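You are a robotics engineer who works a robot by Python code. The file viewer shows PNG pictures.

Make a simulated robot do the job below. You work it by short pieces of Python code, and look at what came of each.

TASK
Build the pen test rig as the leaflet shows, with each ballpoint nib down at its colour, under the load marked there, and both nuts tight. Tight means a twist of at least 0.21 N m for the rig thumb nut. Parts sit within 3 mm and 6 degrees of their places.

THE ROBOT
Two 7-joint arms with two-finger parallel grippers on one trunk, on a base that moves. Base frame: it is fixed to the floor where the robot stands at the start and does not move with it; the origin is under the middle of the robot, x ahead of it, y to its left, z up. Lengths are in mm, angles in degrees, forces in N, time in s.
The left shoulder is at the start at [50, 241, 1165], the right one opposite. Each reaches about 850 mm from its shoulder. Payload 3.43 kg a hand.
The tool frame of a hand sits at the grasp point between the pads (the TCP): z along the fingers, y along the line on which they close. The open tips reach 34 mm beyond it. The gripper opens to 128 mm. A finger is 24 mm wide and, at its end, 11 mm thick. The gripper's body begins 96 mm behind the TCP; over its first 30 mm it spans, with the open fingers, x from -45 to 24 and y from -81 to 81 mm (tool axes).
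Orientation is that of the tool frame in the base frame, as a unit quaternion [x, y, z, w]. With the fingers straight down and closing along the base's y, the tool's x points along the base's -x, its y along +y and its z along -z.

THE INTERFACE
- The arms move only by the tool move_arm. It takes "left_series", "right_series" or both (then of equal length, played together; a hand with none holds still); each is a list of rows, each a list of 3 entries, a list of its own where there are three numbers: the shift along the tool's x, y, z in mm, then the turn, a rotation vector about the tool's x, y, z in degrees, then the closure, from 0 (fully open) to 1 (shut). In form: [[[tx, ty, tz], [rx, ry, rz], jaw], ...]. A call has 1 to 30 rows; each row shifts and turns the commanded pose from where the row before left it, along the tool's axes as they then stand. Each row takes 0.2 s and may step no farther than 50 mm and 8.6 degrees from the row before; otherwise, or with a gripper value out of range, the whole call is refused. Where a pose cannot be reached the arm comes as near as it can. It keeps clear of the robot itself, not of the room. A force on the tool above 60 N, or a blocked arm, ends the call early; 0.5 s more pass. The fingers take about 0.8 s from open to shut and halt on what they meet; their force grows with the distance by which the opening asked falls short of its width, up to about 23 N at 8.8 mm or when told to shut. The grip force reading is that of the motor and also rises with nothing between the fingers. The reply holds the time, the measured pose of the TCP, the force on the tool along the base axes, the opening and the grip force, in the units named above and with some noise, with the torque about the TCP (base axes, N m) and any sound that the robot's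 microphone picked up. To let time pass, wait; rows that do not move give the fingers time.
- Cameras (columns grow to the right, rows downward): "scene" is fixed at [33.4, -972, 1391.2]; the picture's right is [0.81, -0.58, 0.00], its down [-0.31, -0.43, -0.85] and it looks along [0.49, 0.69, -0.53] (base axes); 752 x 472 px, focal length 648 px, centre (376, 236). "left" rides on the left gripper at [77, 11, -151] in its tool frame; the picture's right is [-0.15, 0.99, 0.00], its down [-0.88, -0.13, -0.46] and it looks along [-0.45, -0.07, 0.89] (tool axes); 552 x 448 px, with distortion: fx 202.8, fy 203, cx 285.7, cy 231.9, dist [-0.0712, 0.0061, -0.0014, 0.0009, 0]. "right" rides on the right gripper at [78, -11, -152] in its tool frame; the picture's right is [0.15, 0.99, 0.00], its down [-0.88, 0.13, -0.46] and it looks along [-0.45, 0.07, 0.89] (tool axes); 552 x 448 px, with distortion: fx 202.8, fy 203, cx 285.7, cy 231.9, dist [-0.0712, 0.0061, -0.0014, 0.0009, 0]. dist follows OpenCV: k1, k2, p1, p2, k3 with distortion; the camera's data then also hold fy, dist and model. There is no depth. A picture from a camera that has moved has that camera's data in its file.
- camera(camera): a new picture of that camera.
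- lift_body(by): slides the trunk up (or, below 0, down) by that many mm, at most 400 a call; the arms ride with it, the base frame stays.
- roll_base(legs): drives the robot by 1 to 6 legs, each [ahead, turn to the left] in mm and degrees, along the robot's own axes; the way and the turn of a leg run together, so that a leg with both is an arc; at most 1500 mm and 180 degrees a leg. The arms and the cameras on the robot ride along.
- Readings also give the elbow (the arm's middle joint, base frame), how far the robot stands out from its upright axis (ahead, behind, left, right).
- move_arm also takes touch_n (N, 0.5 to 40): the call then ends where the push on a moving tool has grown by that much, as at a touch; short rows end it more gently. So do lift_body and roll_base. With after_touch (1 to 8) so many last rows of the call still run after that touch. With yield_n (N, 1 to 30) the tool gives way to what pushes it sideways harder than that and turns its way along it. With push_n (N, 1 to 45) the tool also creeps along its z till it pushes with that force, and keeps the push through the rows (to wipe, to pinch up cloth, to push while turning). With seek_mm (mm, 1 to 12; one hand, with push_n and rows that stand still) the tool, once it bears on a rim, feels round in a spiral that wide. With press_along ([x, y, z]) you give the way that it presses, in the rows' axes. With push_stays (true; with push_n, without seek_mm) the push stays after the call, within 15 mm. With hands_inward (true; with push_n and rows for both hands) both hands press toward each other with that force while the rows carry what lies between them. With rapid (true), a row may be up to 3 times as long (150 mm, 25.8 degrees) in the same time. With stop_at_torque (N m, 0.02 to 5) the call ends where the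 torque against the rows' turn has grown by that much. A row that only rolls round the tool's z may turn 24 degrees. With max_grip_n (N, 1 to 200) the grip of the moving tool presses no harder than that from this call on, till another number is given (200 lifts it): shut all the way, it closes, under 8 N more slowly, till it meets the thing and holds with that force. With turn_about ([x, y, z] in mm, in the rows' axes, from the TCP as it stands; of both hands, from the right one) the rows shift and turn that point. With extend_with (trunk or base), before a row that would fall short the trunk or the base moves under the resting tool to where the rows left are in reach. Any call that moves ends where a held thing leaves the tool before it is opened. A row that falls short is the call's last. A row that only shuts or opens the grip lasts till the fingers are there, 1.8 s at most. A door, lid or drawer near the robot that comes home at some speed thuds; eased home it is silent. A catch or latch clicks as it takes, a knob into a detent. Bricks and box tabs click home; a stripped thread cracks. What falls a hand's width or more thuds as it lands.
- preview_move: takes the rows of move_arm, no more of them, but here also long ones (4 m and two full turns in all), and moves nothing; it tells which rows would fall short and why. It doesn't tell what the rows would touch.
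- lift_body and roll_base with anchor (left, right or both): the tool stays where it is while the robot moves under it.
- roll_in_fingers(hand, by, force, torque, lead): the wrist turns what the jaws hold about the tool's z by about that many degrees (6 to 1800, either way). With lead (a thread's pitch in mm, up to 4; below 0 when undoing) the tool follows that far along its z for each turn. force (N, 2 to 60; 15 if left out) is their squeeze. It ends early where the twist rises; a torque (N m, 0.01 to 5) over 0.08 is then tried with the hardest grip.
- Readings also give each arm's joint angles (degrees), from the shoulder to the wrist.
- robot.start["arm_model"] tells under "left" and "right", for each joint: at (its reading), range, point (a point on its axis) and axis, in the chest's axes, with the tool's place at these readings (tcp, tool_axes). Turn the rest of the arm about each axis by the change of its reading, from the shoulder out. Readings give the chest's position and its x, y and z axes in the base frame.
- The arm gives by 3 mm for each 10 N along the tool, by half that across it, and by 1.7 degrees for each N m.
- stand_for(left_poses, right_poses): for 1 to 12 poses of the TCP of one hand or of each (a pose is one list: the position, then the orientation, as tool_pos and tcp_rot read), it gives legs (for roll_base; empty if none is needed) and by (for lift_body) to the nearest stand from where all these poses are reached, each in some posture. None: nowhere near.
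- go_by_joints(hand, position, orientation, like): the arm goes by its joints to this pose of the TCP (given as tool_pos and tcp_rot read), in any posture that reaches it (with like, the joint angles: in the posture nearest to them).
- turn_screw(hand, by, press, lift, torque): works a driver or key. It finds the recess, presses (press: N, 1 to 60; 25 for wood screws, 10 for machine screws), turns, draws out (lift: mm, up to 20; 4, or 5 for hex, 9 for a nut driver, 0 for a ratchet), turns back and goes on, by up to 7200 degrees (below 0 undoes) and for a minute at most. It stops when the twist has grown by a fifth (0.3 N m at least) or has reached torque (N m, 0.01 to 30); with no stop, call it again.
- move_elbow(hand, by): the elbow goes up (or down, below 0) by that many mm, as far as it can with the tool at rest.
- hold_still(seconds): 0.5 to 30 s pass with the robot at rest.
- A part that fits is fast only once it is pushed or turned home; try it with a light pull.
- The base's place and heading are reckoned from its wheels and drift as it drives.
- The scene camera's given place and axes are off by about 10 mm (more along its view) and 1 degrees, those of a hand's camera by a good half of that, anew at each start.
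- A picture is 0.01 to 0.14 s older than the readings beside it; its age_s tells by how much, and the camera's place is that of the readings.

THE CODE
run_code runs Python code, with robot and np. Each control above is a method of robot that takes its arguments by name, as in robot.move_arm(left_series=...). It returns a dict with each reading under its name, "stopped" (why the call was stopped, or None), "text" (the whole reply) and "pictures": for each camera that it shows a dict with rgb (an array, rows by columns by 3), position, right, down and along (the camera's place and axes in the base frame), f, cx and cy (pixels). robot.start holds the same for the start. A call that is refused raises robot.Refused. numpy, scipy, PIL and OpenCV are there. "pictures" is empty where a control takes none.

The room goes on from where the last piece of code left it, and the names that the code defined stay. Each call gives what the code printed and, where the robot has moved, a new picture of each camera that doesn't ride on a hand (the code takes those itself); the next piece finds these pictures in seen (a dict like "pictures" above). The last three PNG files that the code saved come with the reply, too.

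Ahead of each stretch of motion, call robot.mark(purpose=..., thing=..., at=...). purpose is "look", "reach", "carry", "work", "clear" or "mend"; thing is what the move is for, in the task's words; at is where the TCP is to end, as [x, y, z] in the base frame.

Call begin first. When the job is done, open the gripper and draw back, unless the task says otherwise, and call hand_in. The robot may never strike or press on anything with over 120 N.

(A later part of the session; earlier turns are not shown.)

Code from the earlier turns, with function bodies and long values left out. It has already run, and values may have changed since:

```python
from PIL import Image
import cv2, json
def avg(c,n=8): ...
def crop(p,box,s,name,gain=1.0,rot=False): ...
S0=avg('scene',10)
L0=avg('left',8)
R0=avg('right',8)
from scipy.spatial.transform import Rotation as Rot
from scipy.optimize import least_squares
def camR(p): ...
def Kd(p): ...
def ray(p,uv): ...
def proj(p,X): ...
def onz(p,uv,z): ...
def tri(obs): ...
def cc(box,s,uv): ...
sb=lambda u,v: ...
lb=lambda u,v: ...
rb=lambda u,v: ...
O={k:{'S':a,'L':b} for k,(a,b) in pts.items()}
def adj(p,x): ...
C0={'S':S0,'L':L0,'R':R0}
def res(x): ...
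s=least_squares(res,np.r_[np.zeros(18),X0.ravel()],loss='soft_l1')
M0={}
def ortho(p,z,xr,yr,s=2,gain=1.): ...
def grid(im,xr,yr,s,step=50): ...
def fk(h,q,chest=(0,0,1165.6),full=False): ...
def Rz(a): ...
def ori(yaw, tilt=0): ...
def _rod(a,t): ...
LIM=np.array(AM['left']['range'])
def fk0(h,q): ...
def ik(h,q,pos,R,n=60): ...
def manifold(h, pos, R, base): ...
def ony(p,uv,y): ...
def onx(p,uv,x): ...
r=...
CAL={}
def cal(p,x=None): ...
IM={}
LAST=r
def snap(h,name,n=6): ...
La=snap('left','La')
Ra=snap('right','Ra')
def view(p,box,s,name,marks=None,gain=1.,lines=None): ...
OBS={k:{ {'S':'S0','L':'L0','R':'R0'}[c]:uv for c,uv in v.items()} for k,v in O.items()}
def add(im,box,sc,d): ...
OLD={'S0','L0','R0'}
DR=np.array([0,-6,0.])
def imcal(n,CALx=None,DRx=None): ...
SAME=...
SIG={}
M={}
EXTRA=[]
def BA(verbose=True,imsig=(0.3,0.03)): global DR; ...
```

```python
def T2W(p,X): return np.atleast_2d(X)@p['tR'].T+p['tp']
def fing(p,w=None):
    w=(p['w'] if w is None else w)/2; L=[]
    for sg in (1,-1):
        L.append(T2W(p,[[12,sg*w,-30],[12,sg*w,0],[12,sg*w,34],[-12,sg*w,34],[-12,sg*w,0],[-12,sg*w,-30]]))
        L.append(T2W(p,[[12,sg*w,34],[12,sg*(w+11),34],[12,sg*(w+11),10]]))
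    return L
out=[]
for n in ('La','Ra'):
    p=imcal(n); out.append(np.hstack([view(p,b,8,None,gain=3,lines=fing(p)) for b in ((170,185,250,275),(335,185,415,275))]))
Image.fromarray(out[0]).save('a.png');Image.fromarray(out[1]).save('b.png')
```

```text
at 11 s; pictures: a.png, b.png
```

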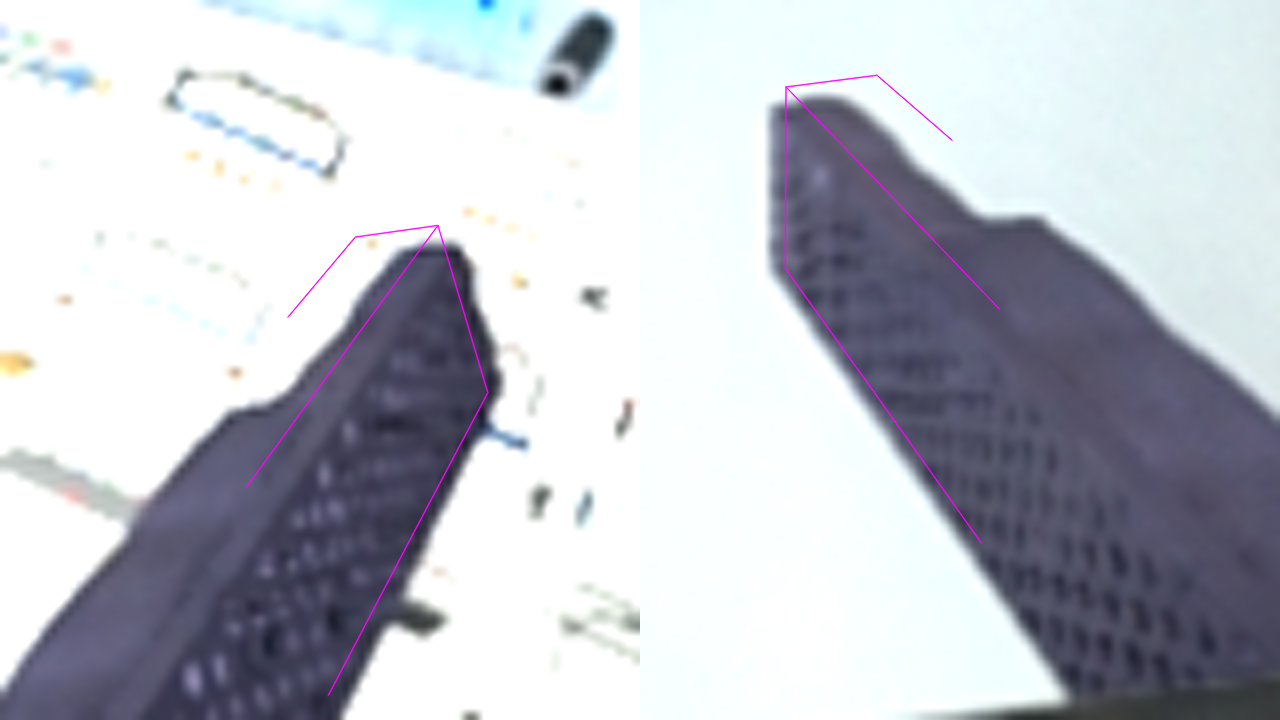

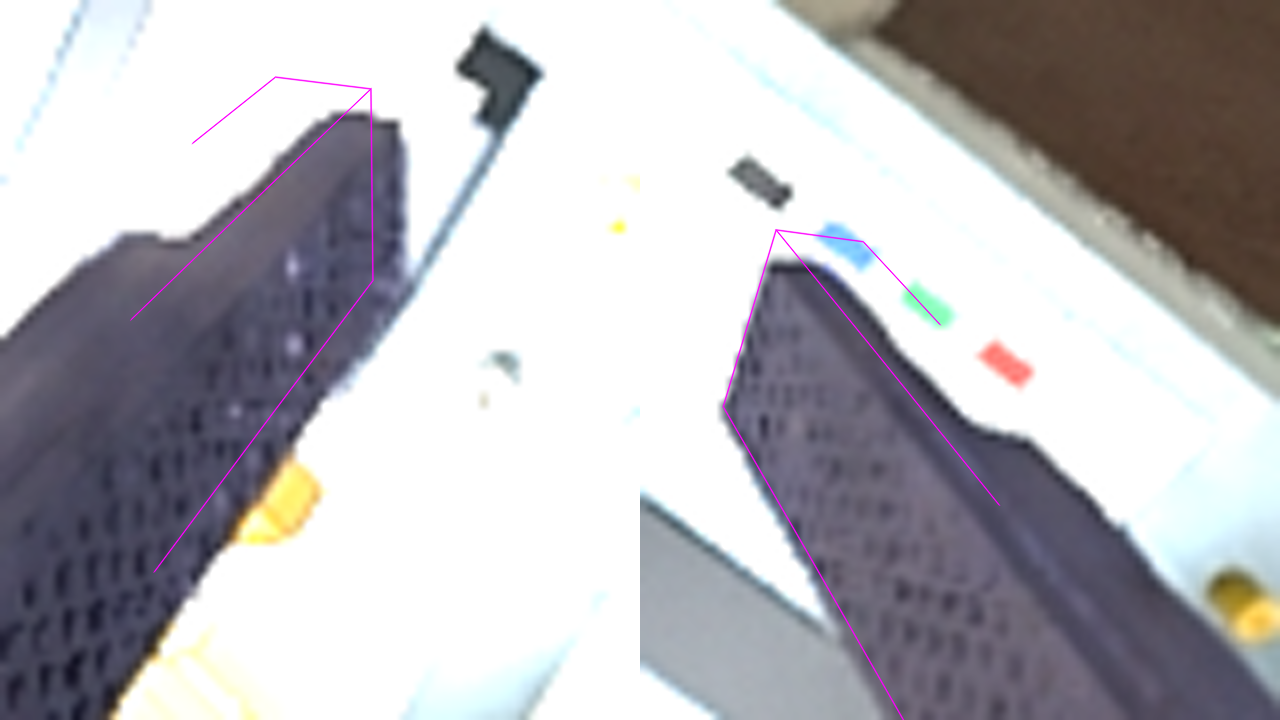

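```python
from scipy.spatial.transform import Slerp
JAW={'left':0.,'right':0.}
def pose(h): return np.array(LAST[h+'_tool_pos'],float),Rot.from_quat(LAST[h+'_tcp_rot']).as_matrix()
def jw(w): return float(np.clip(1-w/128,0,1))
def plan(h,wps,v=40,w=7.5,blend=1.2,n=None,start=None):
    p,R=pose(h) if start is None else start
    Ps=[p];Rs=[R];Js=[JAW[h]];T=[0]
    for wp in wps:
        q=np.array(wp[0],float); Q=Rs[-1] if wp[1] is None else wp[1]; j=Js[-1] if wp[2] is None else jw(wp[2]); vv=wp[3] if len(wp)>3 else v
        a=np.degrees(Rot.from_matrix(Rs[-1].T@Q).magnitude())
        T.append(T[-1]+max(np.linalg.norm(q-Ps[-1])/vv,a/w,.3)); Ps.append(q);Rs.append(Q);Js.append(j)
    sl=Slerp(T,Rot.from_matrix(Rs)); Ps=np.array(Ps)
    N=n or int(np.ceil(T[-1]+blend)); out=[]
    for k in range(1,N+1):
        t=k/N*(T[-1]+blend); ts=np.clip(np.linspace(t-blend,t,15),0,T[-1])
        out.append((np.array([np.interp(ts,T,Ps[:,i]).mean() for i in range(3)]),sl(ts).mean().as_matrix(),float(np.interp(ts,T,Js).mean())))
    return out
def rows(h,path,start=None):
    p,R=pose(h) if start is None else start; o=[]
    for q,Q,j in path:
        o.append([(R.T@(q-p)).round(3).tolist(),np.degrees(Rot.from_matrix(R.T@Q).as_rotvec()).round(3).tolist(),round(min(1,max(0,j)),4)]); p,R=q,Q
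    return o
def predict(h,path,q=None,show=True):
    B=np.array(LAST['chest axes']).T; c=np.array(LAST['chest position']); q=np.array(LAST[h+'_joint angles']) if q is None else q; E=[];Q=[]
    for p,R,j in path:
        q,ok=ik(h,q,B.T@(p-c),B.T@R); E.append(B@fk0(h,q)[2][3]+c); Q.append(q)
        if not ok and show: print('no ik',p)
    E=np.array(E);Q=np.array(Q)
    if show: print(h,'elbow end',E[-1].round(0),'ymax',E[:,1].max().round(0),'zmin',E[:,2].min().round(0),'q end',Q[-1].round(0),'margin',np.minimum(Q-LIM[:,0],LIM[:,1]-Q).min(0).round(0))
    return Q,E
def rep(h):
    r=LAST; p,R=pose(h)
    yaw=np.degrees(np.arctan2(-R[0,1],R[1,1])); tilt=np.degrees(np.arcsin((Rz(yaw).T@R)[0,2]))
    print(f"{h} t={r['time']} stop={r['stopped']} pos={p} yaw={yaw:.2f} tilt={tilt:.2f} roll={np.degrees(np.arcsin(R[2,1])):.2f} F={r[h+'_wrist_force']} T={r[h+'_wrist_torque']} w={r[h+'_grip_width']} gf={r[h+'_gripper_force']} elbow={r[h+'_elbow']} q={r[h+'_joint angles']} chestz={r['chest position'][2]}")
BASEKEYS=set(LAST.keys())
def done(r,hs):
    global LAST
    LAST=r
    for h in hs: rep(h)
    ex={k:v for k,v in r.items() if k not in BASEKEYS}
    if ex: print('extra',ex)
    return r
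def run(left=None,right=None,**kw):
    S={h:rows(h,p) for h,p in (('left',left),('right',right)) if p}
    return raw(S,**kw)
def raw(S,**kw):
    N=max(len(v) for v in S.values())
    for h,v in S.items(): v+= [[[0,0,0],[0,0,0],v[-1][2]]]*(N-len(v))
    for i in range(0,N,30):
        r=robot.move_arm(**{h+'_series':v[i:i+30] for h,v in S.items()},**kw)
        for h,v in S.items(): JAW[h]=v[min(i+29,N-1)][2]
        if r['stopped']: break
    return done(r,list(S))
def pv(h,path): print('preview',robot.preview_move(**{h+'_series':rows(h,path)[:30]})['text'])
pa=plan('left',[([560,170,1020],ori(55),110)])
predict('left',pa); pv('left',pa)
pb=plan('left',[([560,170,1020],ori(55),110),([573,156,870],ori(86.5),90),([573,156,812],None,None),([573,156,900],None,None),([467,88,900],ori(90),None),([467,88,820],ori(90),None)]); predict('left',pb)
robot.mark(purpose='reach',thing='platen',at=[573,156,812])
run(left=pa); p=snap('left','l1'); _=view(imcal('l1'),(0,0,552,300),2.5,'a.png',M)
```

```text
left elbow end [ 266.  221. 1296.] ymax 224.0 zmin 1296.0 q end [ 118.   21. -122.   71.  122.  -80.   68.] margin [ 41.  40.  25.  35.  40.   3. 104.]
preview every row is in reach
left elbow end [ 289.  217. 1261.] ymax 224.0 zmin 1206.0 q end [ 111.   17. -140.  101.  108.  -46.  131.] margin [41. 37.  7. 36. 40.  3. 41.]
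left t=14.0 stop=None pos=[ 561.8  170.4 1022.9] yaw=55.28 tilt=-0.05 roll=0.15 F=[0.1, -0.1, -0.8] T=[0.0, -0.02, 0.01] w=110.4 gf=0.0 elbow=[268.7, 219.6, 1295.0] q=[117.8, 20.3, -122.1, 69.5, 122.2, -81.1, 67.9] chestz=1166.8
extra {"left joints allow a turn about the tool's z of": [240.0, -110.0]}
l1 cam in tool [  75.5    12.79 -150.6 ] [-0.451, -0.0655, 0.89]
at 14 s; pictures: scene, a.png
```

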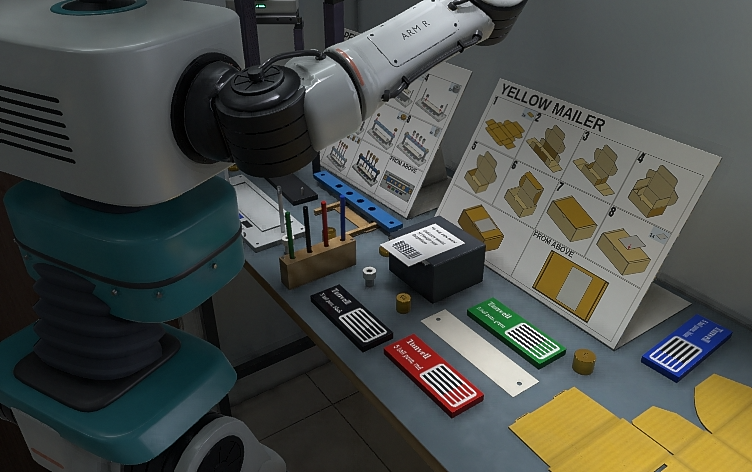

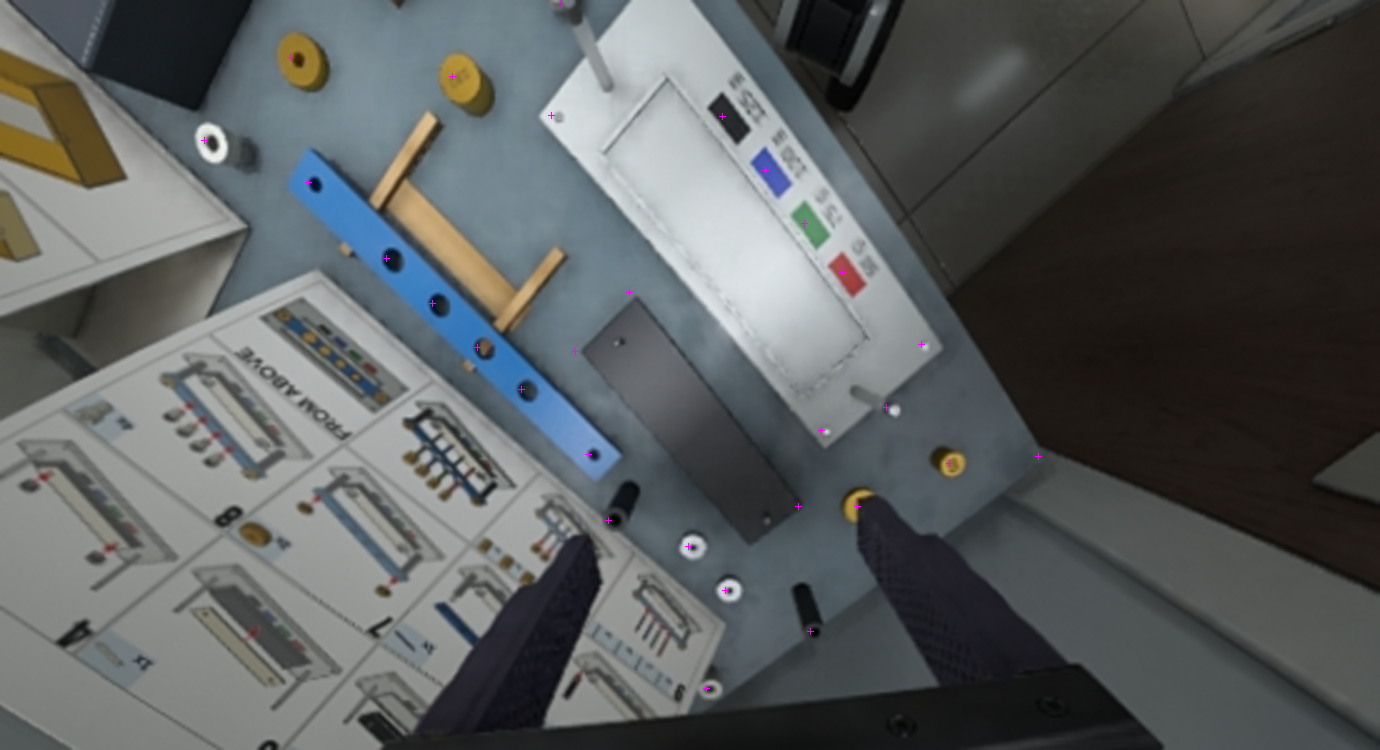

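```python
done(robot.hold_still(seconds=0.5),['left','right']); print(IM['l1']['position']); p=snap('left','l1'); print(p['position'])
print(fk('left',LAST['left_joint angles'],chest=np.zeros(3))[0]@np.array(LAST['chest axes'])+LAST['chest position'])
p=imcal('l1')
xr,yr=(380,700),(-80,360)
Image.fromarray(grid(ortho(p,784,xr,yr,3.2,1.1),xr,yr,3.2,20)).save('a.png')
_=view(p,(0,0,420,300),3.5,'b.png')
```

```text
left t=14.5 stop=None pos=[ 561.8  170.3 1022.9] yaw=55.28 tilt=-0.05 roll=0.15 F=[-0.3, -0.1, 0.8] T=[0.02, 0.03, -0.02] w=110.3 gf=0.0 elbow=[269.1, 219.4, 1294.2] q=[117.8, 20.3, -122.1, 69.5, 122.2, -81.1, 67.9] chestz=1166.8
right t=14.5 stop=None pos=[ 435.7 -178.  1148.2] yaw=26.60 tilt=0.00 roll=0.00 F=[-0.5, 0.7, -0.2] T=[0.0, 0.0, 0.0] w=128.2 gf=0.0 elbow=[585.3, -403.5, 1247.9] q=[104.5, 26.2, -59.4, 116.6, -59.1, 115.2, -78.9] chestz=1166.8
[ 508.7  115.5 1173.6]
l1 cam in tool [  75.58   12.73 -150.5 ] [-0.451, -0.0656, 0.89]
[ 508.7  115.3 1173.5]
[ 561.17  171.97 1022.63]
at 14 s; pictures: scene, a.png, b.png
```

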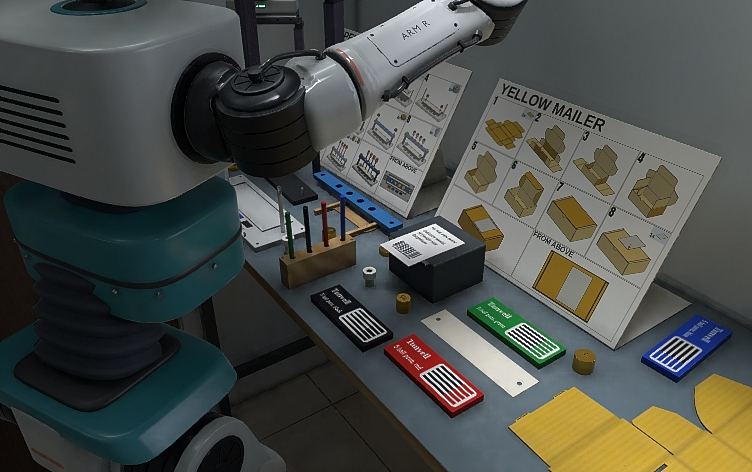

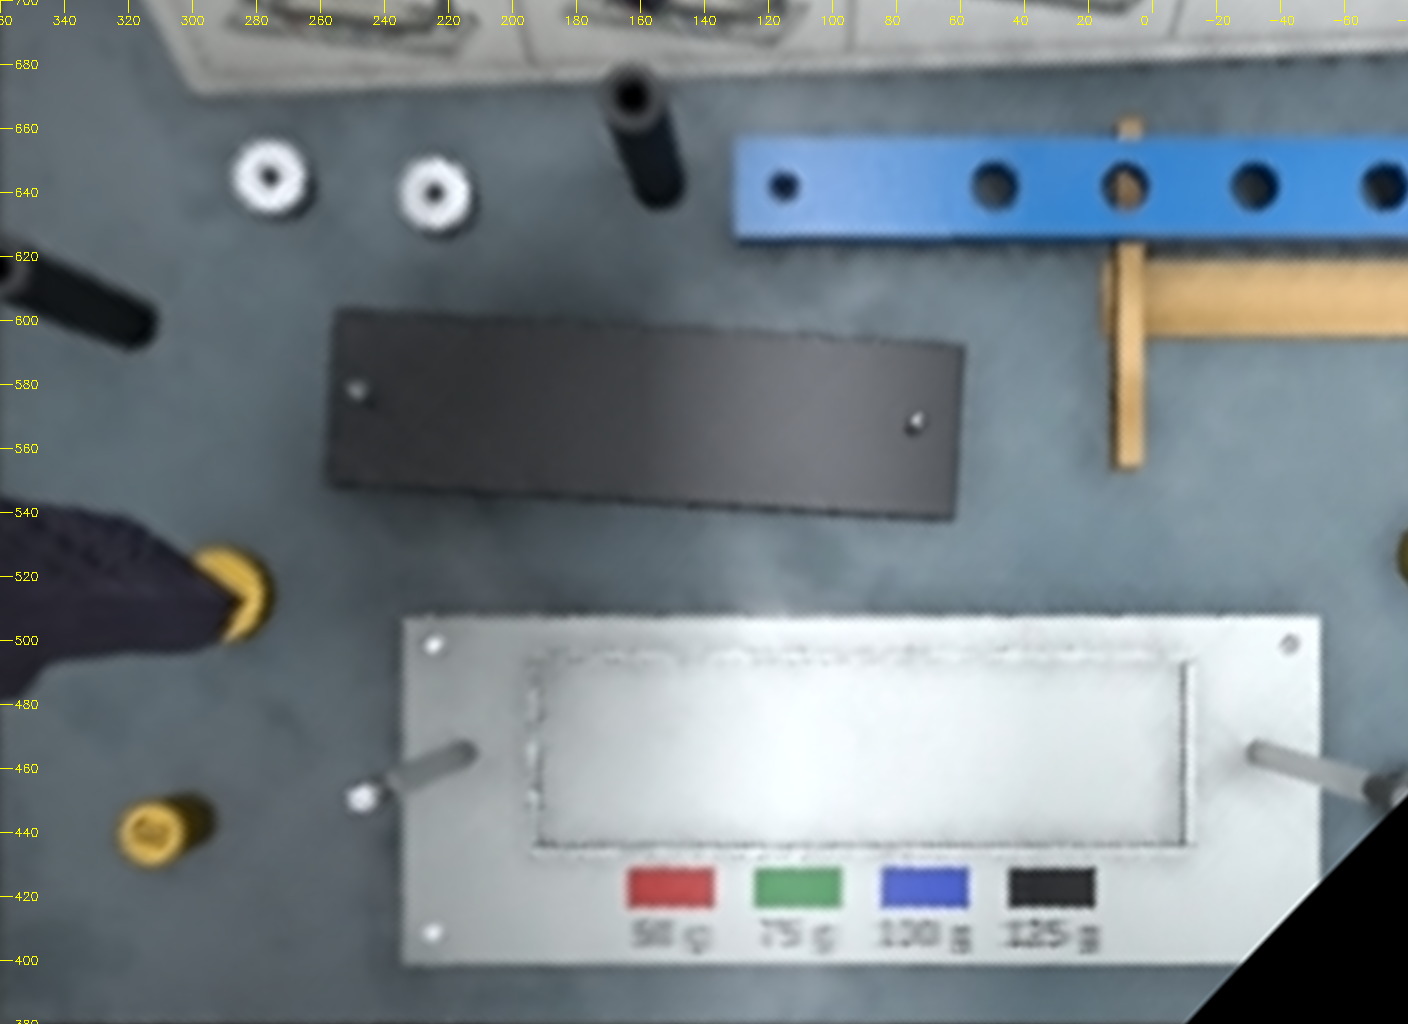

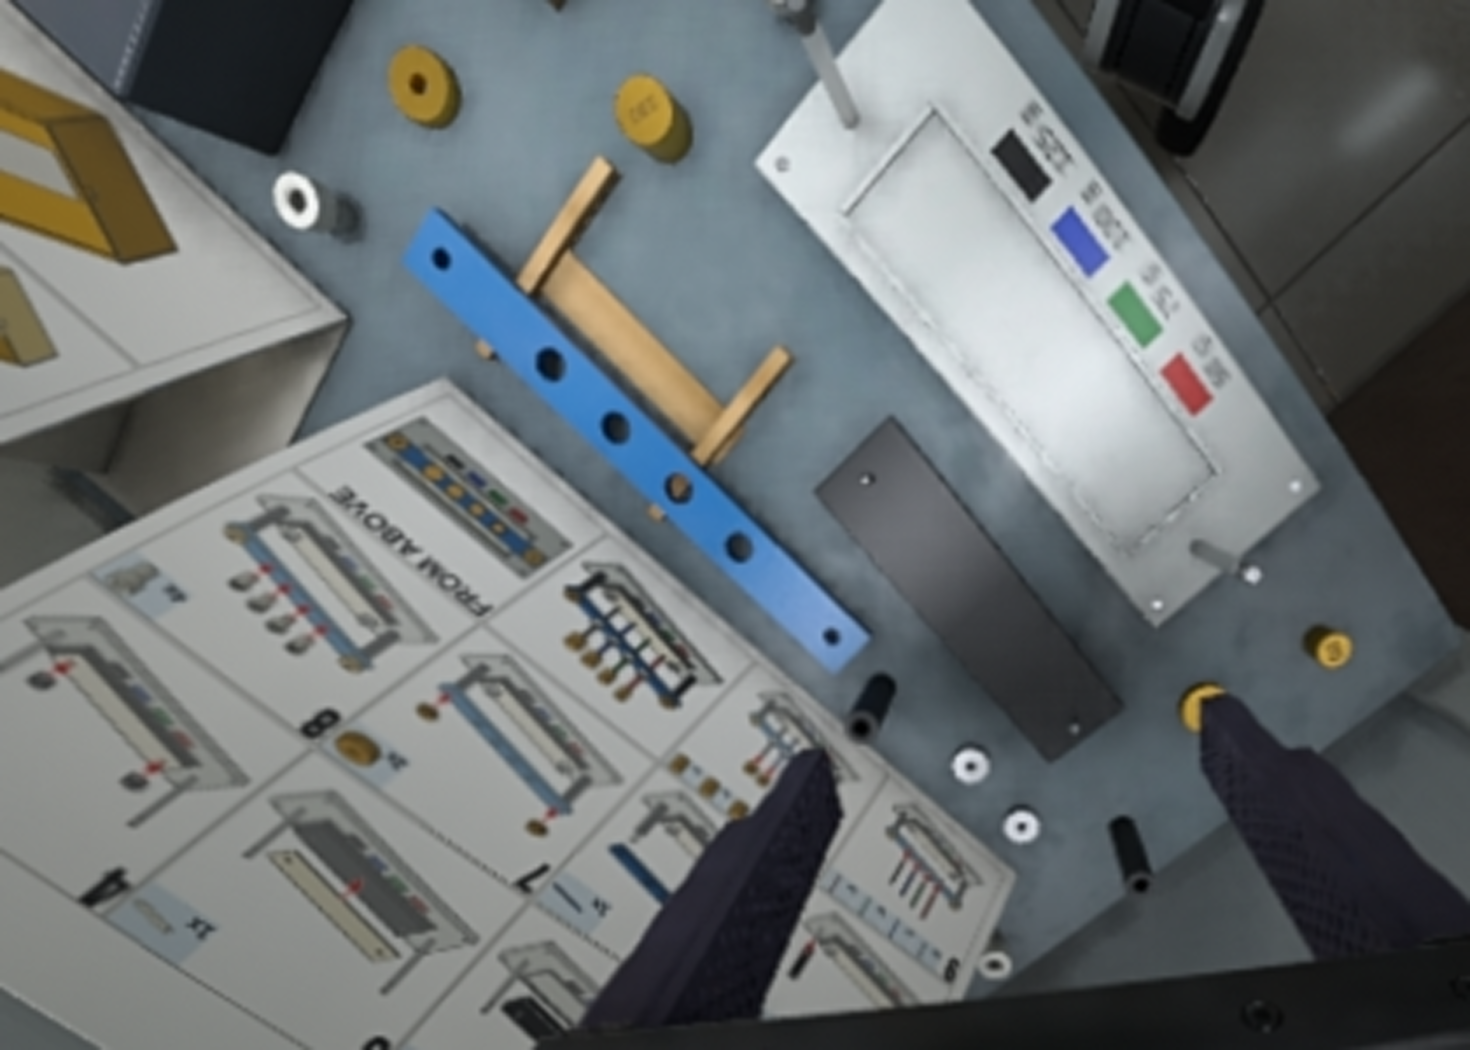

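```python
add('l1',(0,0),3.5,dict(nutR=(417,84),wC=(644,110),bushC=(297,201),barR=(441,259),h3=(550,364),h2=(616,427),h1=(678,488),h0=(739,547),barL=(831,637),scr_BR=(783,164),black=(1021,165),blue=(1080,241),green=(1134,314),red=(1187,384),scr_FL=(1295,486),scr_BL=(1157,604),postL=(1253,574),wL=(1333,650),col2=(970,766),col1=(1021,827),sp1=(1140,884),sp2=(861,727),bushD=(995,965),platFR=(892,416),platBR=(815,491),platFL=(1121,706),platBL=(1052,761)))
BA(imsig=(1,0.05))
for k in ['platFR','platBR','platFL','postL','postR','red','black','scr_BL']: print(k,M[k])
pa=plan('left',[([572,156,875],ori(86.8),85)]); predict('left',pa)
run(left=pa); p=snap('left','l2'); _=view(imcal('l2'),(0,0,552,300),2.7,'a.png',M)
```

```text
cost 51.96756889738945 {'left': array([-2.61, -1.2 , -9.39, -0.02, -0.11, -0.38]), 'right': array([ 2.45, -0.79,  4.71,  0.8 ,  0.38,  0.44]), 'scene': array([ -3.46,  -1.27, -12.29,   0.6 ,  -0.9 ,  -0.21])} [ 0.96 -6.11 -0.12]
L0 [-0.22 -0.21 -1.69 -0.14  0.04  0.07] rms 0.26 [('postR', [-0.2, 0.9])]
La [-0.2   0.38 -0.06  0.01  0.   -0.  ] rms 0.15 []
R0 [ 0.37 -0.64  0.76 -0.01  0.02 -0.09] rms 0.31 [('platFR', [1.1, 0.5])]
Ra [-0.09  0.19 -0.29  0.    0.01  0.  ] rms 0.18 []
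S0 [-0.74 -0.39  0.63  0.03 -0.01  0.04] rms 0.21 [('postL', [-0.2, -1.1])]
l1 [ 0.34 -0.52  0.38 -0.01 -0.01 -0.  ] rms 0.17 []
platFR [534.79  57.79 786.29]
platBR [589.43  55.09 786.74]
platFL [545.86 254.3  786.01]
postL [461.25 211.17 878.71]
postR [462.61 -36.29 878.81]
red [419.36 145.94 788.78]
black [420.11  26.75 788.79]
scr_BL [495.4  220.01 788.8 ]
left elbow end [ 304.  210. 1236.] ymax 220.0 zmin 1236.0 q end [ 106.   15. -131.   70.  120.  -64.  102.] margin [53. 38. 16. 68. 42. 36. 70.]
left t=16.5 stop=None pos=[572.8 155.4 872.9] yaw=86.51 tilt=-0.24 roll=-0.09 F=[-0.2, -0.5, 0.6] T=[0.0, 0.0, -0.03] w=90.0 gf=0.1 elbow=[300.4, 222.7, 1216.7] q=[102.7, 18.0, -124.0, 70.0, 113.4, -67.1, 103.6] chestz=1162.3
extra {"left joints allow a turn about the tool's z of": [270.0, -70.0]}
l2 cam in tool [  76.14   12.3  -150.7 ] [-0.4522, -0.066, 0.8894]
at 17 s; pictures: scene, a.png
```

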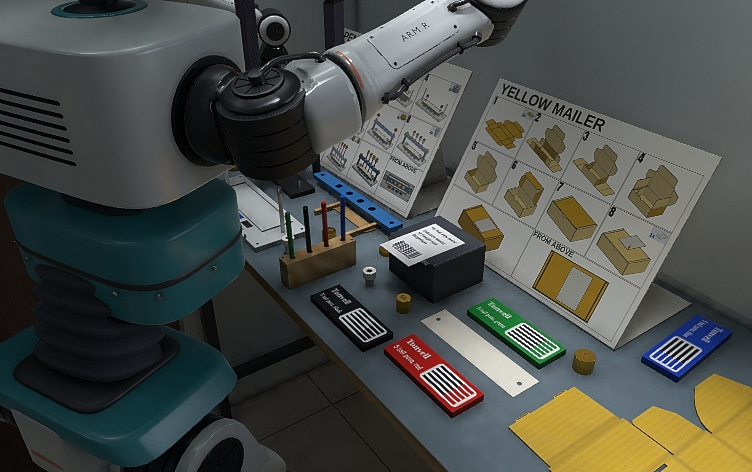

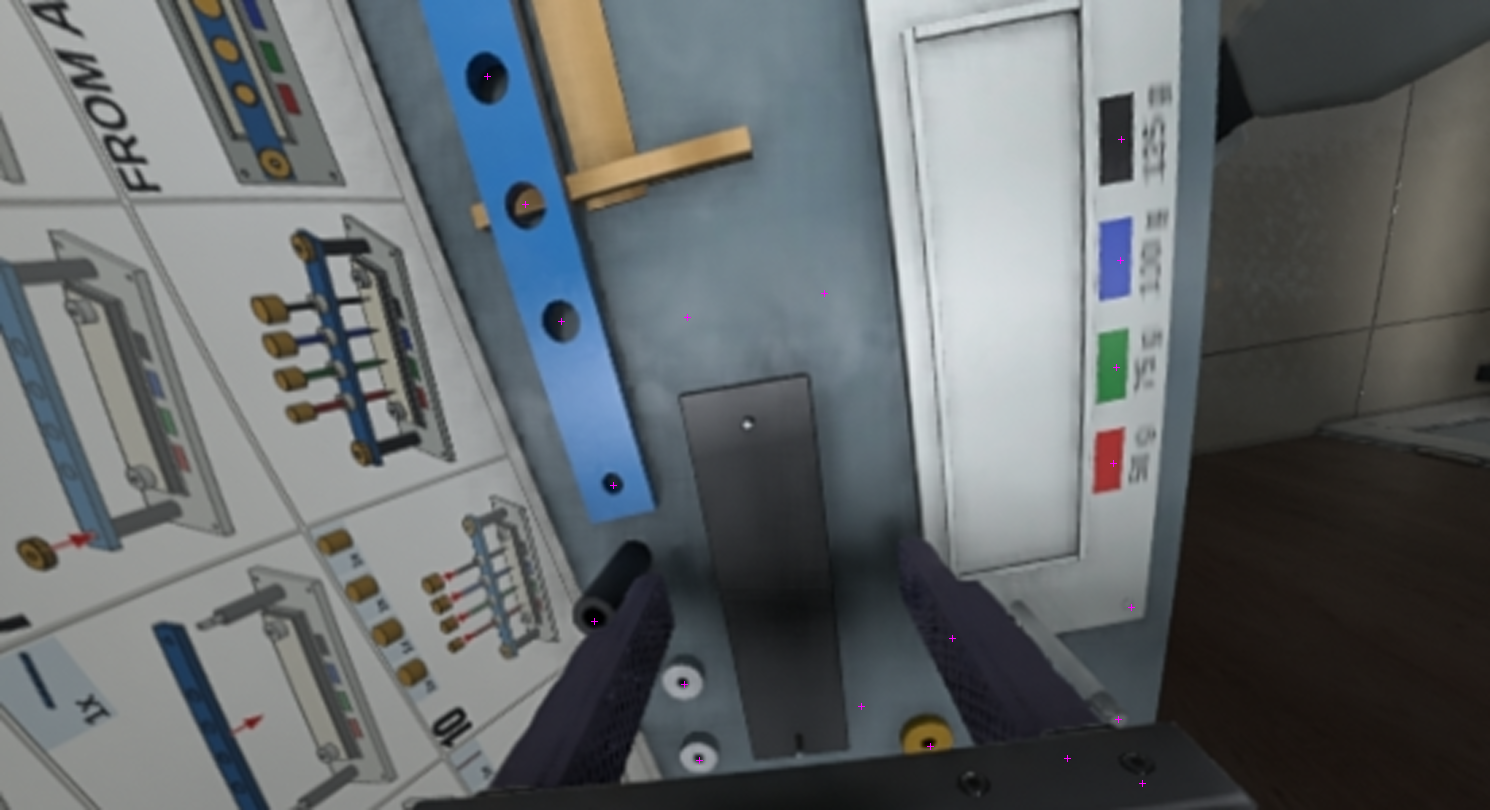

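```python
done(robot.hold_still(seconds=0.5),['left']); 
Sn=avg('scene',4); p=snap('left','l2')
Image.fromarray(np.hstack([view(q,(230,130,350,230),6,None,gain=1.5) for q in (S0,Sn)])).save('a.png')
xr,yr=(380,700),(-80,360)
Image.fromarray(grid(ortho(imcal('l2'),786,xr,yr,3.2,1.1),xr,yr,3.2,20)).save('b.png')
```

```text
left t=17.0 stop=None pos=[572.9 155.4 872.8] yaw=86.51 tilt=-0.24 roll=-0.09 F=[-0.2, -0.4, -0.6] T=[0.02, 0.0, 0.04] w=85.1 gf=0.1 elbow=[300.4, 222.7, 1216.7] q=[102.7, 17.9, -124.0, 70.0, 113.4, -67.1, 103.6] chestz=1162.3
l2 cam in tool [  76.14   12.4  -150.8 ] [-0.4522, -0.066, 0.8894]
at 17 s; pictures: scene, a.png, b.png
```

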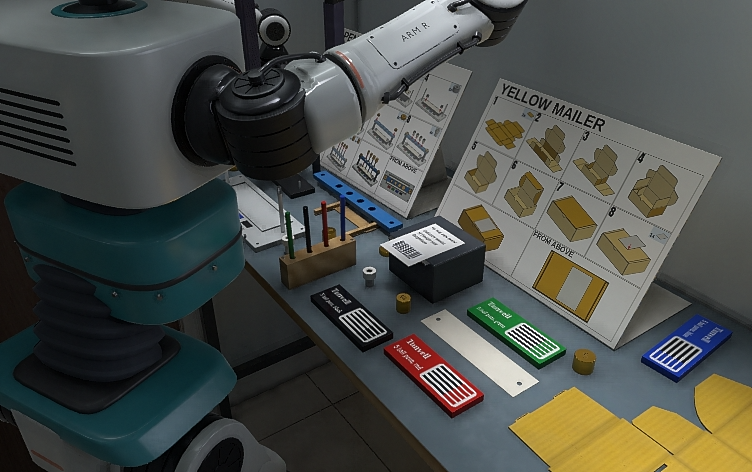

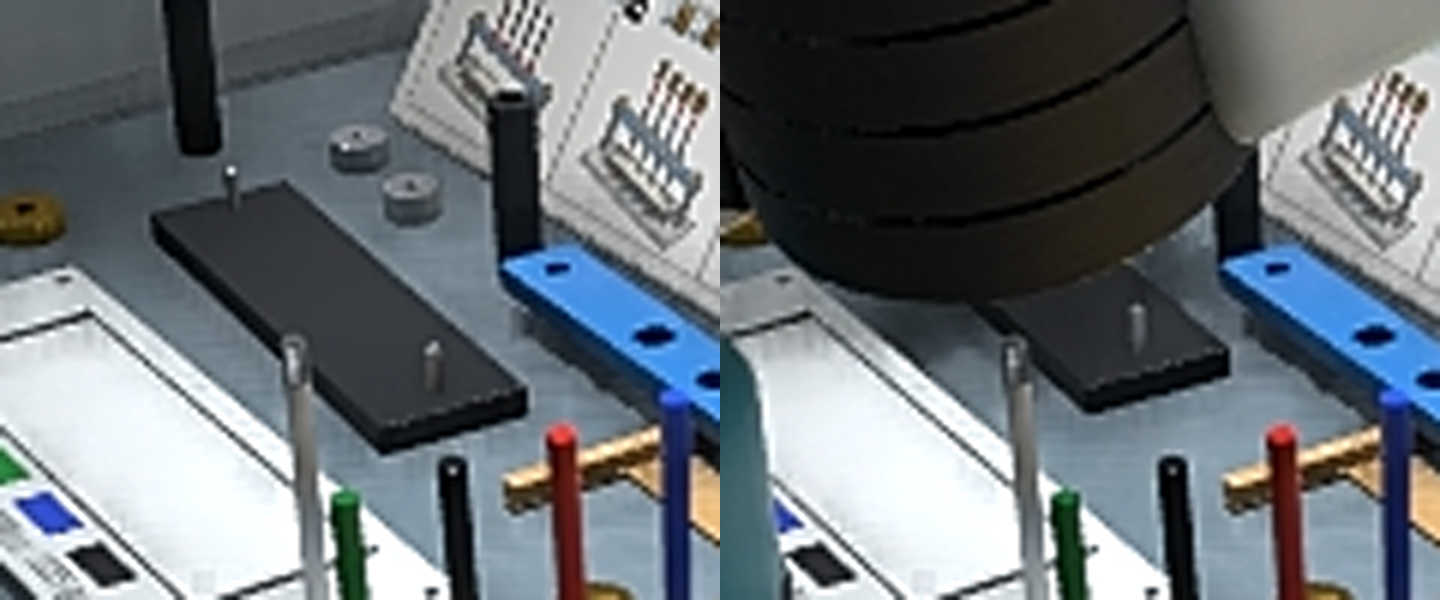

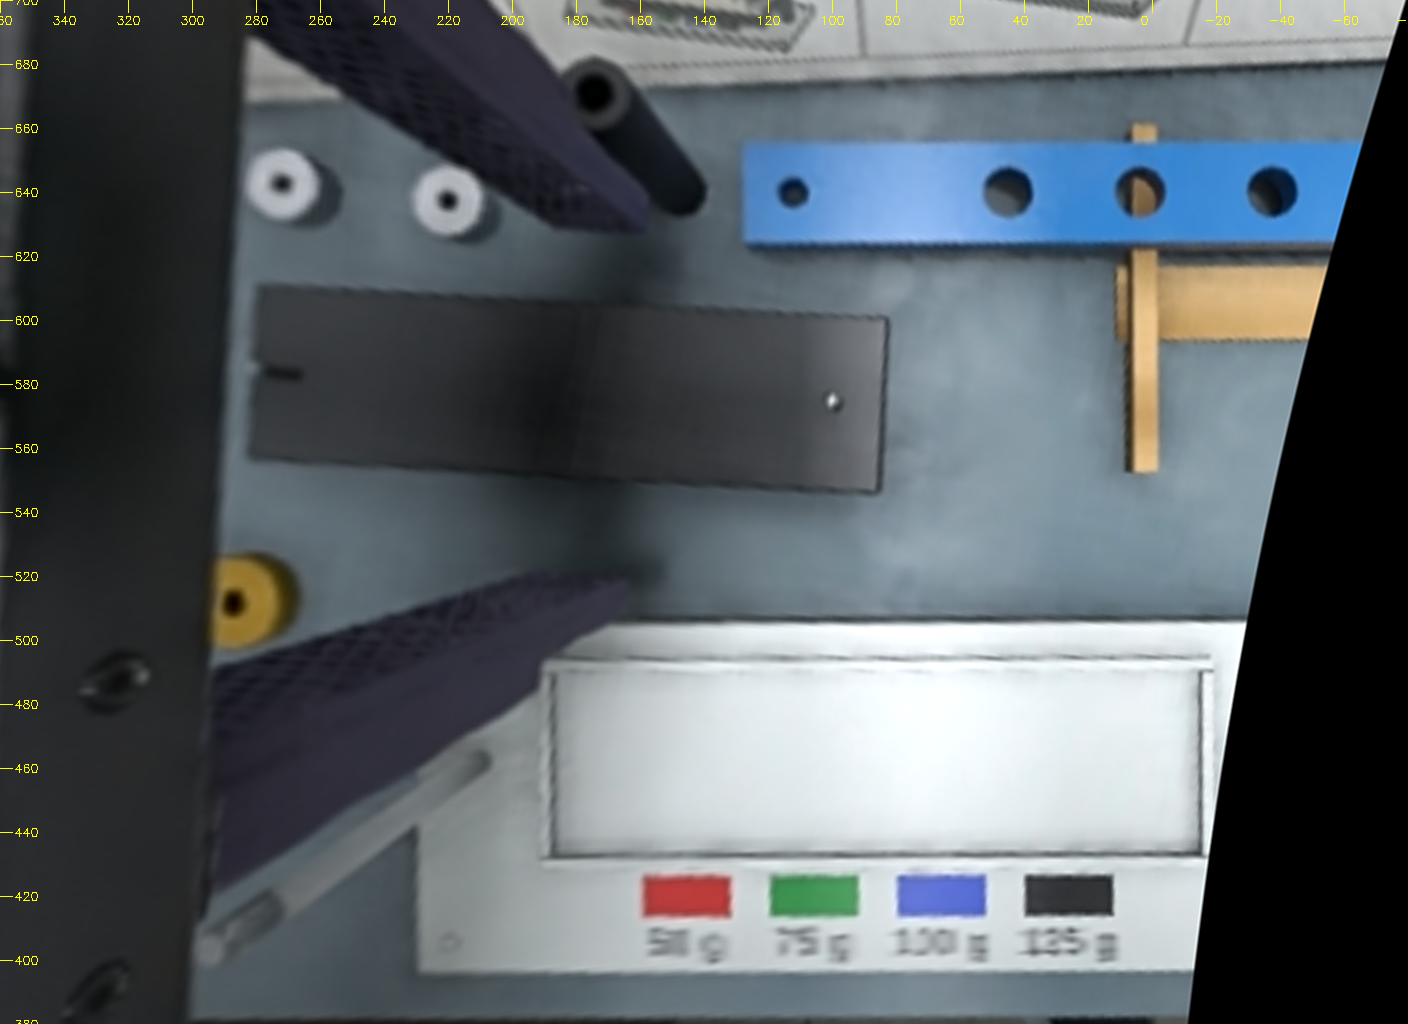

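```python
def gam(p,g=.5):
    q=dict(p); q['rgb']=255*(np.clip(p['rgb'],0,255)/255)**g; return q
tiles=[]
for n,bs in (('La',((205,205),(340,190))),('l1',((212,205),(330,190))),('l2',((220,203),(322,190)))):
    p=gam(imcal(n)); tiles.append(np.vstack([view(p,(b[0],b[1],b[0]+40,b[1]+45),10,None) for b in bs]))
Image.fromarray(np.hstack(tiles)).save('a.png')
_=view(imcal('l2'),(150,0,450,300),4,'b.png',gain=1.15)
```

```text
at 17 s; pictures: a.png, b.png
```

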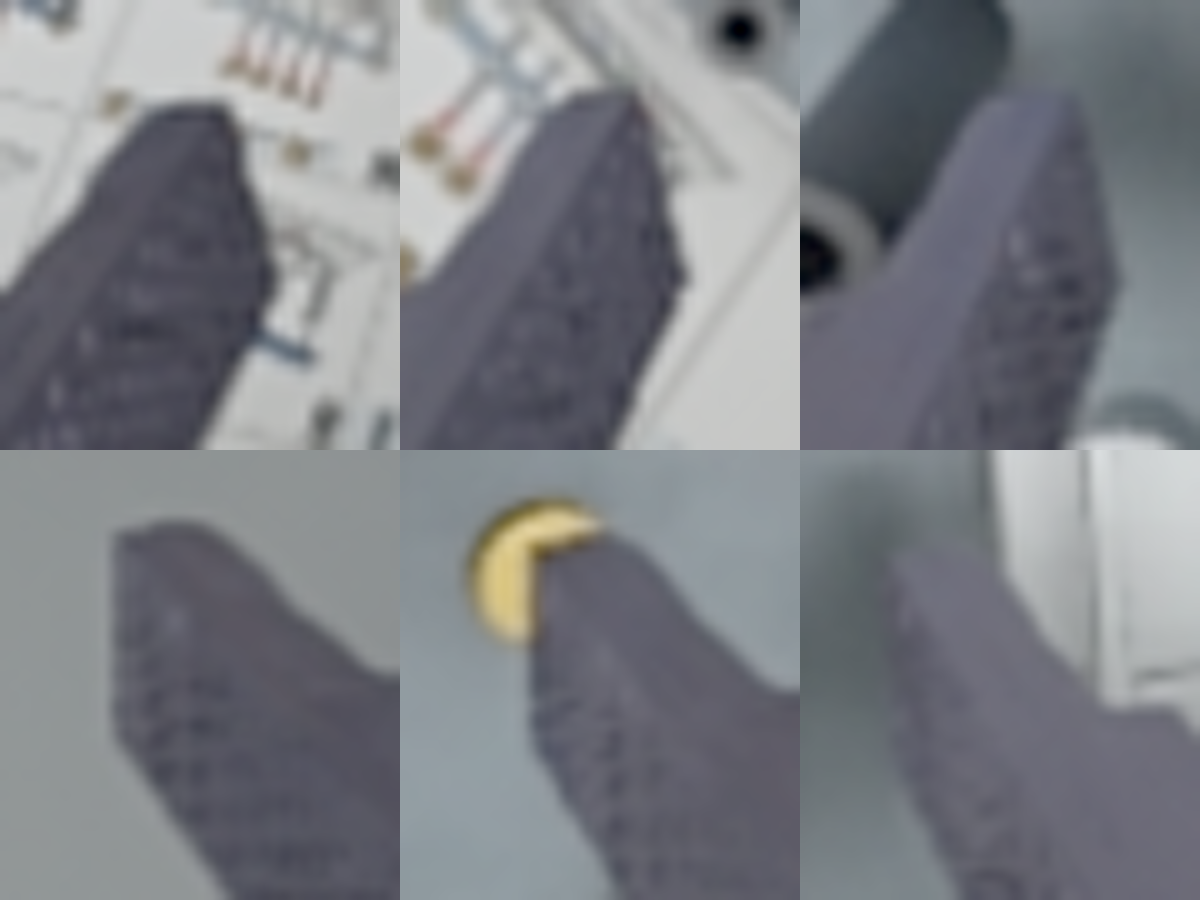

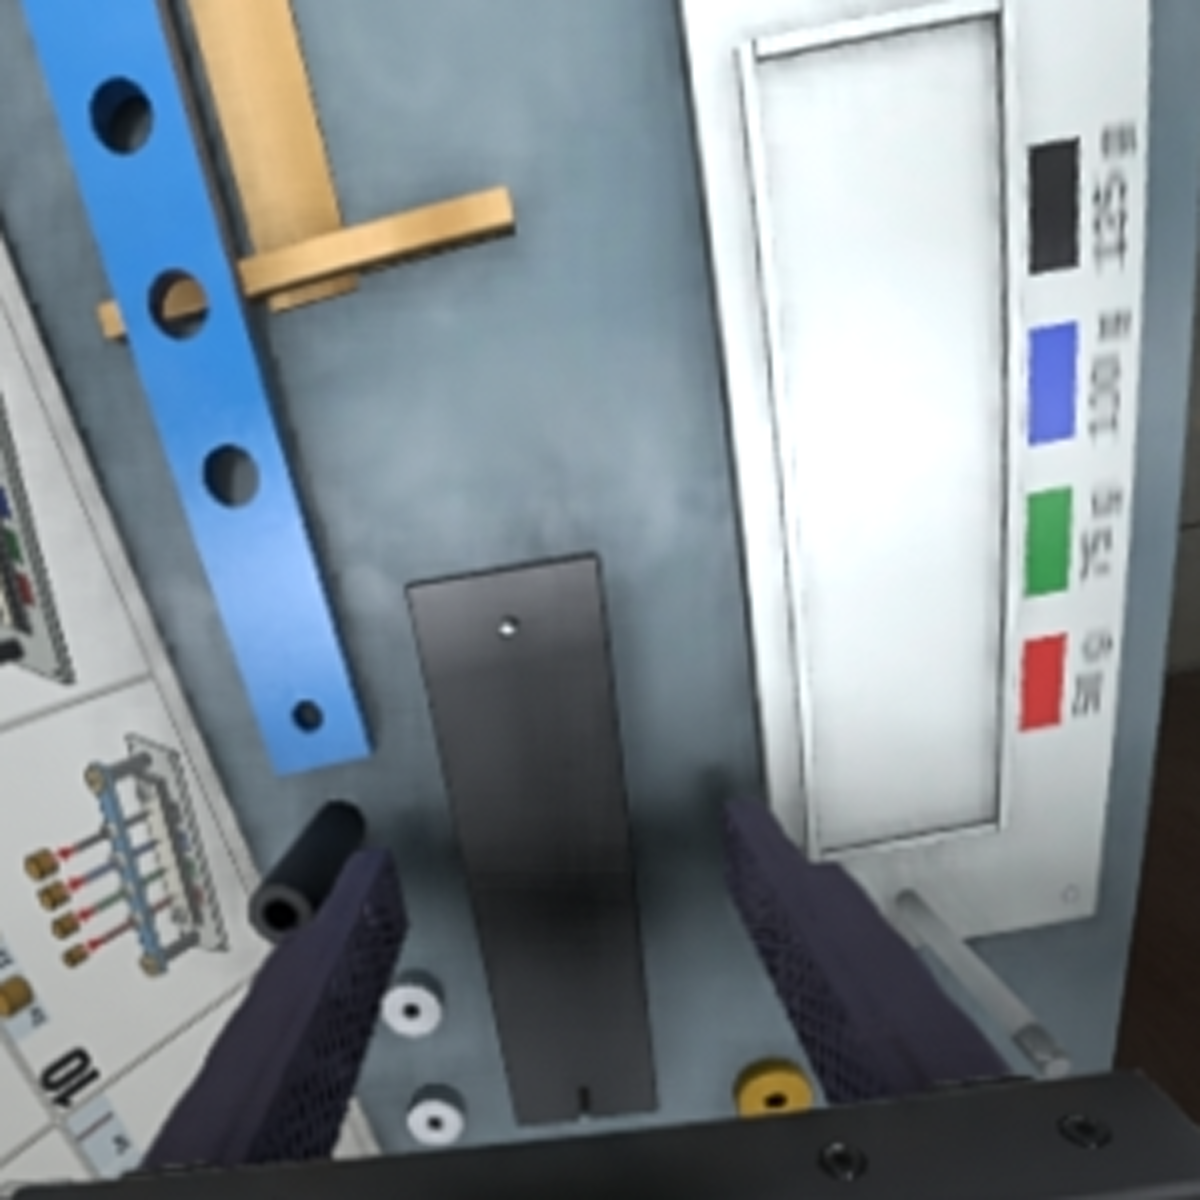

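```python
FO={'left':[],'right':[]}
def addf(n,boxA,a1,a2,boxB,b1,b2,sc=10):
    p=IM[n]
    for sg,box,us in ((-1,boxA,(a1,a2)),(1,boxB,(b1,b2))):
        for sx,u in zip((1,-1),us):
            if u: FO[p['hand']].append((sx,sg,p['w'],cc(box,sc,u)))
addf('La',(205,205),(230,102),(280,285),(340,190),(112,85),(113,285))
addf('l1',(212,205),(238,88),(288,278),(330,190),(132,98),(129,288))
addf('l2',(220,203),(275,90),(322,283),(322,190),(87,103),(92,295))
addf('Ra',(170,185),(402,121),(411,302),(335,185),(131,262),(82,412),8)
NOM={}
for h,n,pos in (('left','La',[77,11,-151]),('right','Ra',[78,-11,-152])):
    p=IM[n]; Rr=p['tR'].T@camR(p); q={k:p[k] for k in ('f','fy','cx','cy','dist')}; q.update(hand=h,position=np.array(pos,float),right=Rr[:,0],down=Rr[:,1],along=Rr[:,2]); NOM[h]=q
def fres(h,x,a=10.8,off=0):
    q=cal(NOM[h],x); X=np.array([[sx*a,sg*(w/2+off),34] for sx,sg,w,u in FO[h]]); return proj(q,X)-np.array([u for *_,u in FO[h]])
for h in FO:
    s_=least_squares(lambda x:np.r_[fres(h,x[:6],x[6],x[7]).ravel()/.3,x[:6]/[4,4,4,.4,.4,.4],x[7]/.5],np.r_[np.zeros(6),11,0]); print(h,s_.x,np.abs(fres(h,s_.x[:6],*s_.x[6:])).max())
add('l2',(150,0),4,dict(h2=(121,115),h1=(179,303),h0=(231,475),barL=(308,716),black=(1054,207),blue=(1052,382),green=(1049,541),red=(1043,682),scr_FL=(1071,894),postL=(1053,1064),nutL=(776,1100),col2=(411,1011),col1=(435,1124),sp2=(281,913)))
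for k in ['platFR','platBR','platFL','platBL']: OBS.pop(k); M.pop(k,None)
BA(imsig=(1,0.05))
for k in ['postL','postR','red','black','scr_BL','padL','col1','h0']: print(k,M[k])
```

```text
left [ -4.56   1.64 -11.24   0.01   0.25  -0.06  10.9    0.1 ] 1.0531640737030727
right [-0.2  -2.6   0.58 -0.09  0.03  0.58 11.35  0.04] 0.6414755391701306
cost 47.97312771142516 {'left': array([-2.42, -0.51, -9.4 ,  0.02, -0.11, -0.36]), 'right': array([ 1.83, -1.5 ,  4.36,  0.8 ,  0.37,  0.43]), 'scene': array([ -2.78,   0.36, -15.79,   0.6 ,  -0.89,  -0.22])} [ 0.74 -5.87 -0.1 ]
L0 [-0.25  0.02 -1.36 -0.15  0.03  0.08] rms 0.25 []
La [-0.25  0.52  0.06  0.01  0.    0.01] rms 0.16 []
R0 [ 0.37 -0.85  0.72  0.    0.02 -0.1 ] rms 0.27 []
Ra [-0.12  0.15 -0.31  0.    0.01  0.  ] rms 0.19 []
S0 [-0.8  -0.58  0.53  0.03 -0.01  0.04] rms 0.25 [('postL', [-0.2, -1.5])]
l1 [ 0.53 -0.76 -0.3  -0.01 -0.01  0.01] rms 0.13 []
l2 [-0.06  0.08  0.61  0.    0.   -0.01] rms 0.14 []
postL [461.42 211.92 878.18]
postR [462.5  -36.96 878.16]
red [419.34 146.08 786.91]
black [419.96  26.65 786.95]
scr_BL [495.61 220.56 786.95]
padL [ 543.85 -390.55  774.85]
col1 [642.61 272.93 786.61]
h0 [636.6   46.55 795.63]
at 17 s; pictures: none, as the robot has not moved
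```

```python
EXTRA[:]=[lambda C,X:fres('left',C['left'],11).ravel()/.8,lambda C,X:fres('right',C['right'],11).ravel()/.8]
BA(verbose=False,imsig=(1,0.05))
for k in ['postL','postR','red','black','scr_BL','padL','col1','h0']: print(k,M[k])
p=imcal('l2')
for z in (784,785,786):
    c=np.array([onz(p,cc((150,0),4,u),z) for u in [(407,586),(597,553),(658,1110),(517,1126)]]); print(z,c.mean(0),[np.linalg.norm(c[i]-c[(i+1)%4]).round(1) for i in range(4)],np.degrees(np.arctan2(*(c[2]+c[3]-c[0]-c[1])[:2])))
c=np.array([onz(p,cc((150,0),4,u),789.5) for u in [(755,43),(999,10),(997,824),(818,850)]]); print(c,c.mean(0))
print(fres('left',CAL['left'],11).round(1).tolist())
Image.fromarray(np.hstack([view(imcal('S0'),(270,170,330,215),12,None,gain=1.5),view(imcal('S0'),(190,168,250,213),12,None,gain=1.2)])).save('a.png')
```

```text
cost 54.980326241029815 {'left': array([ -3.2 ,   1.66, -11.32,   0.04,  -0.08,  -0.37]), 'right': array([-1.51,  0.59,  1.81,  0.84,  0.46,  0.45]), 'scene': array([ -0.27,  -1.06, -18.26,   0.61,  -0.95,  -0.19])} [ 0.95 -4.41 -0.1 ]
postL [462.52 212.03 880.36]
postR [463.75 -37.46 880.32]
red [420.35 146.07 788.96]
black [421.01  26.42 788.99]
scr_BL [496.72 220.68 788.99]
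padL [ 545.36 -391.55  776.51]
col1 [643.93 273.19 788.62]
h0 [638.07  46.43 797.49]
784 [579.66 186.02 784.  ] [np.float64(55.3), np.float64(201.3), np.float64(56.1), np.float64(200.8)] 3.15656604616854
785 [579.57 185.59 785.  ] [np.float64(55.1), np.float64(200.5), np.float64(55.9), np.float64(200.0)] 3.156566046168544
786 [579.49 185.15 786.  ] [np.float64(54.9), np.float64(199.7), np.float64(55.7), np.float64(199.2)] 3.1565660461685647
[[491.   -16.85 789.5 ]
 [433.8  -14.3  789.5 ]
 [433.15 189.95 789.5 ]
 [491.52 187.66 789.5 ]] [462.37  86.62 789.5 ]
[[-0.2, -0.4], [0.2, -0.1], [0.3, -0.1], [0.2, -0.1], [0.2, -0.1], [0.2, -0.4], [-0.5, -0.2], [0.2, 0.7], [0.2, 0.1], [0.1, -0.4], [-0.5, 0.9], [-0.1, 1.5]]
at 17 s; pictures: a.png
```

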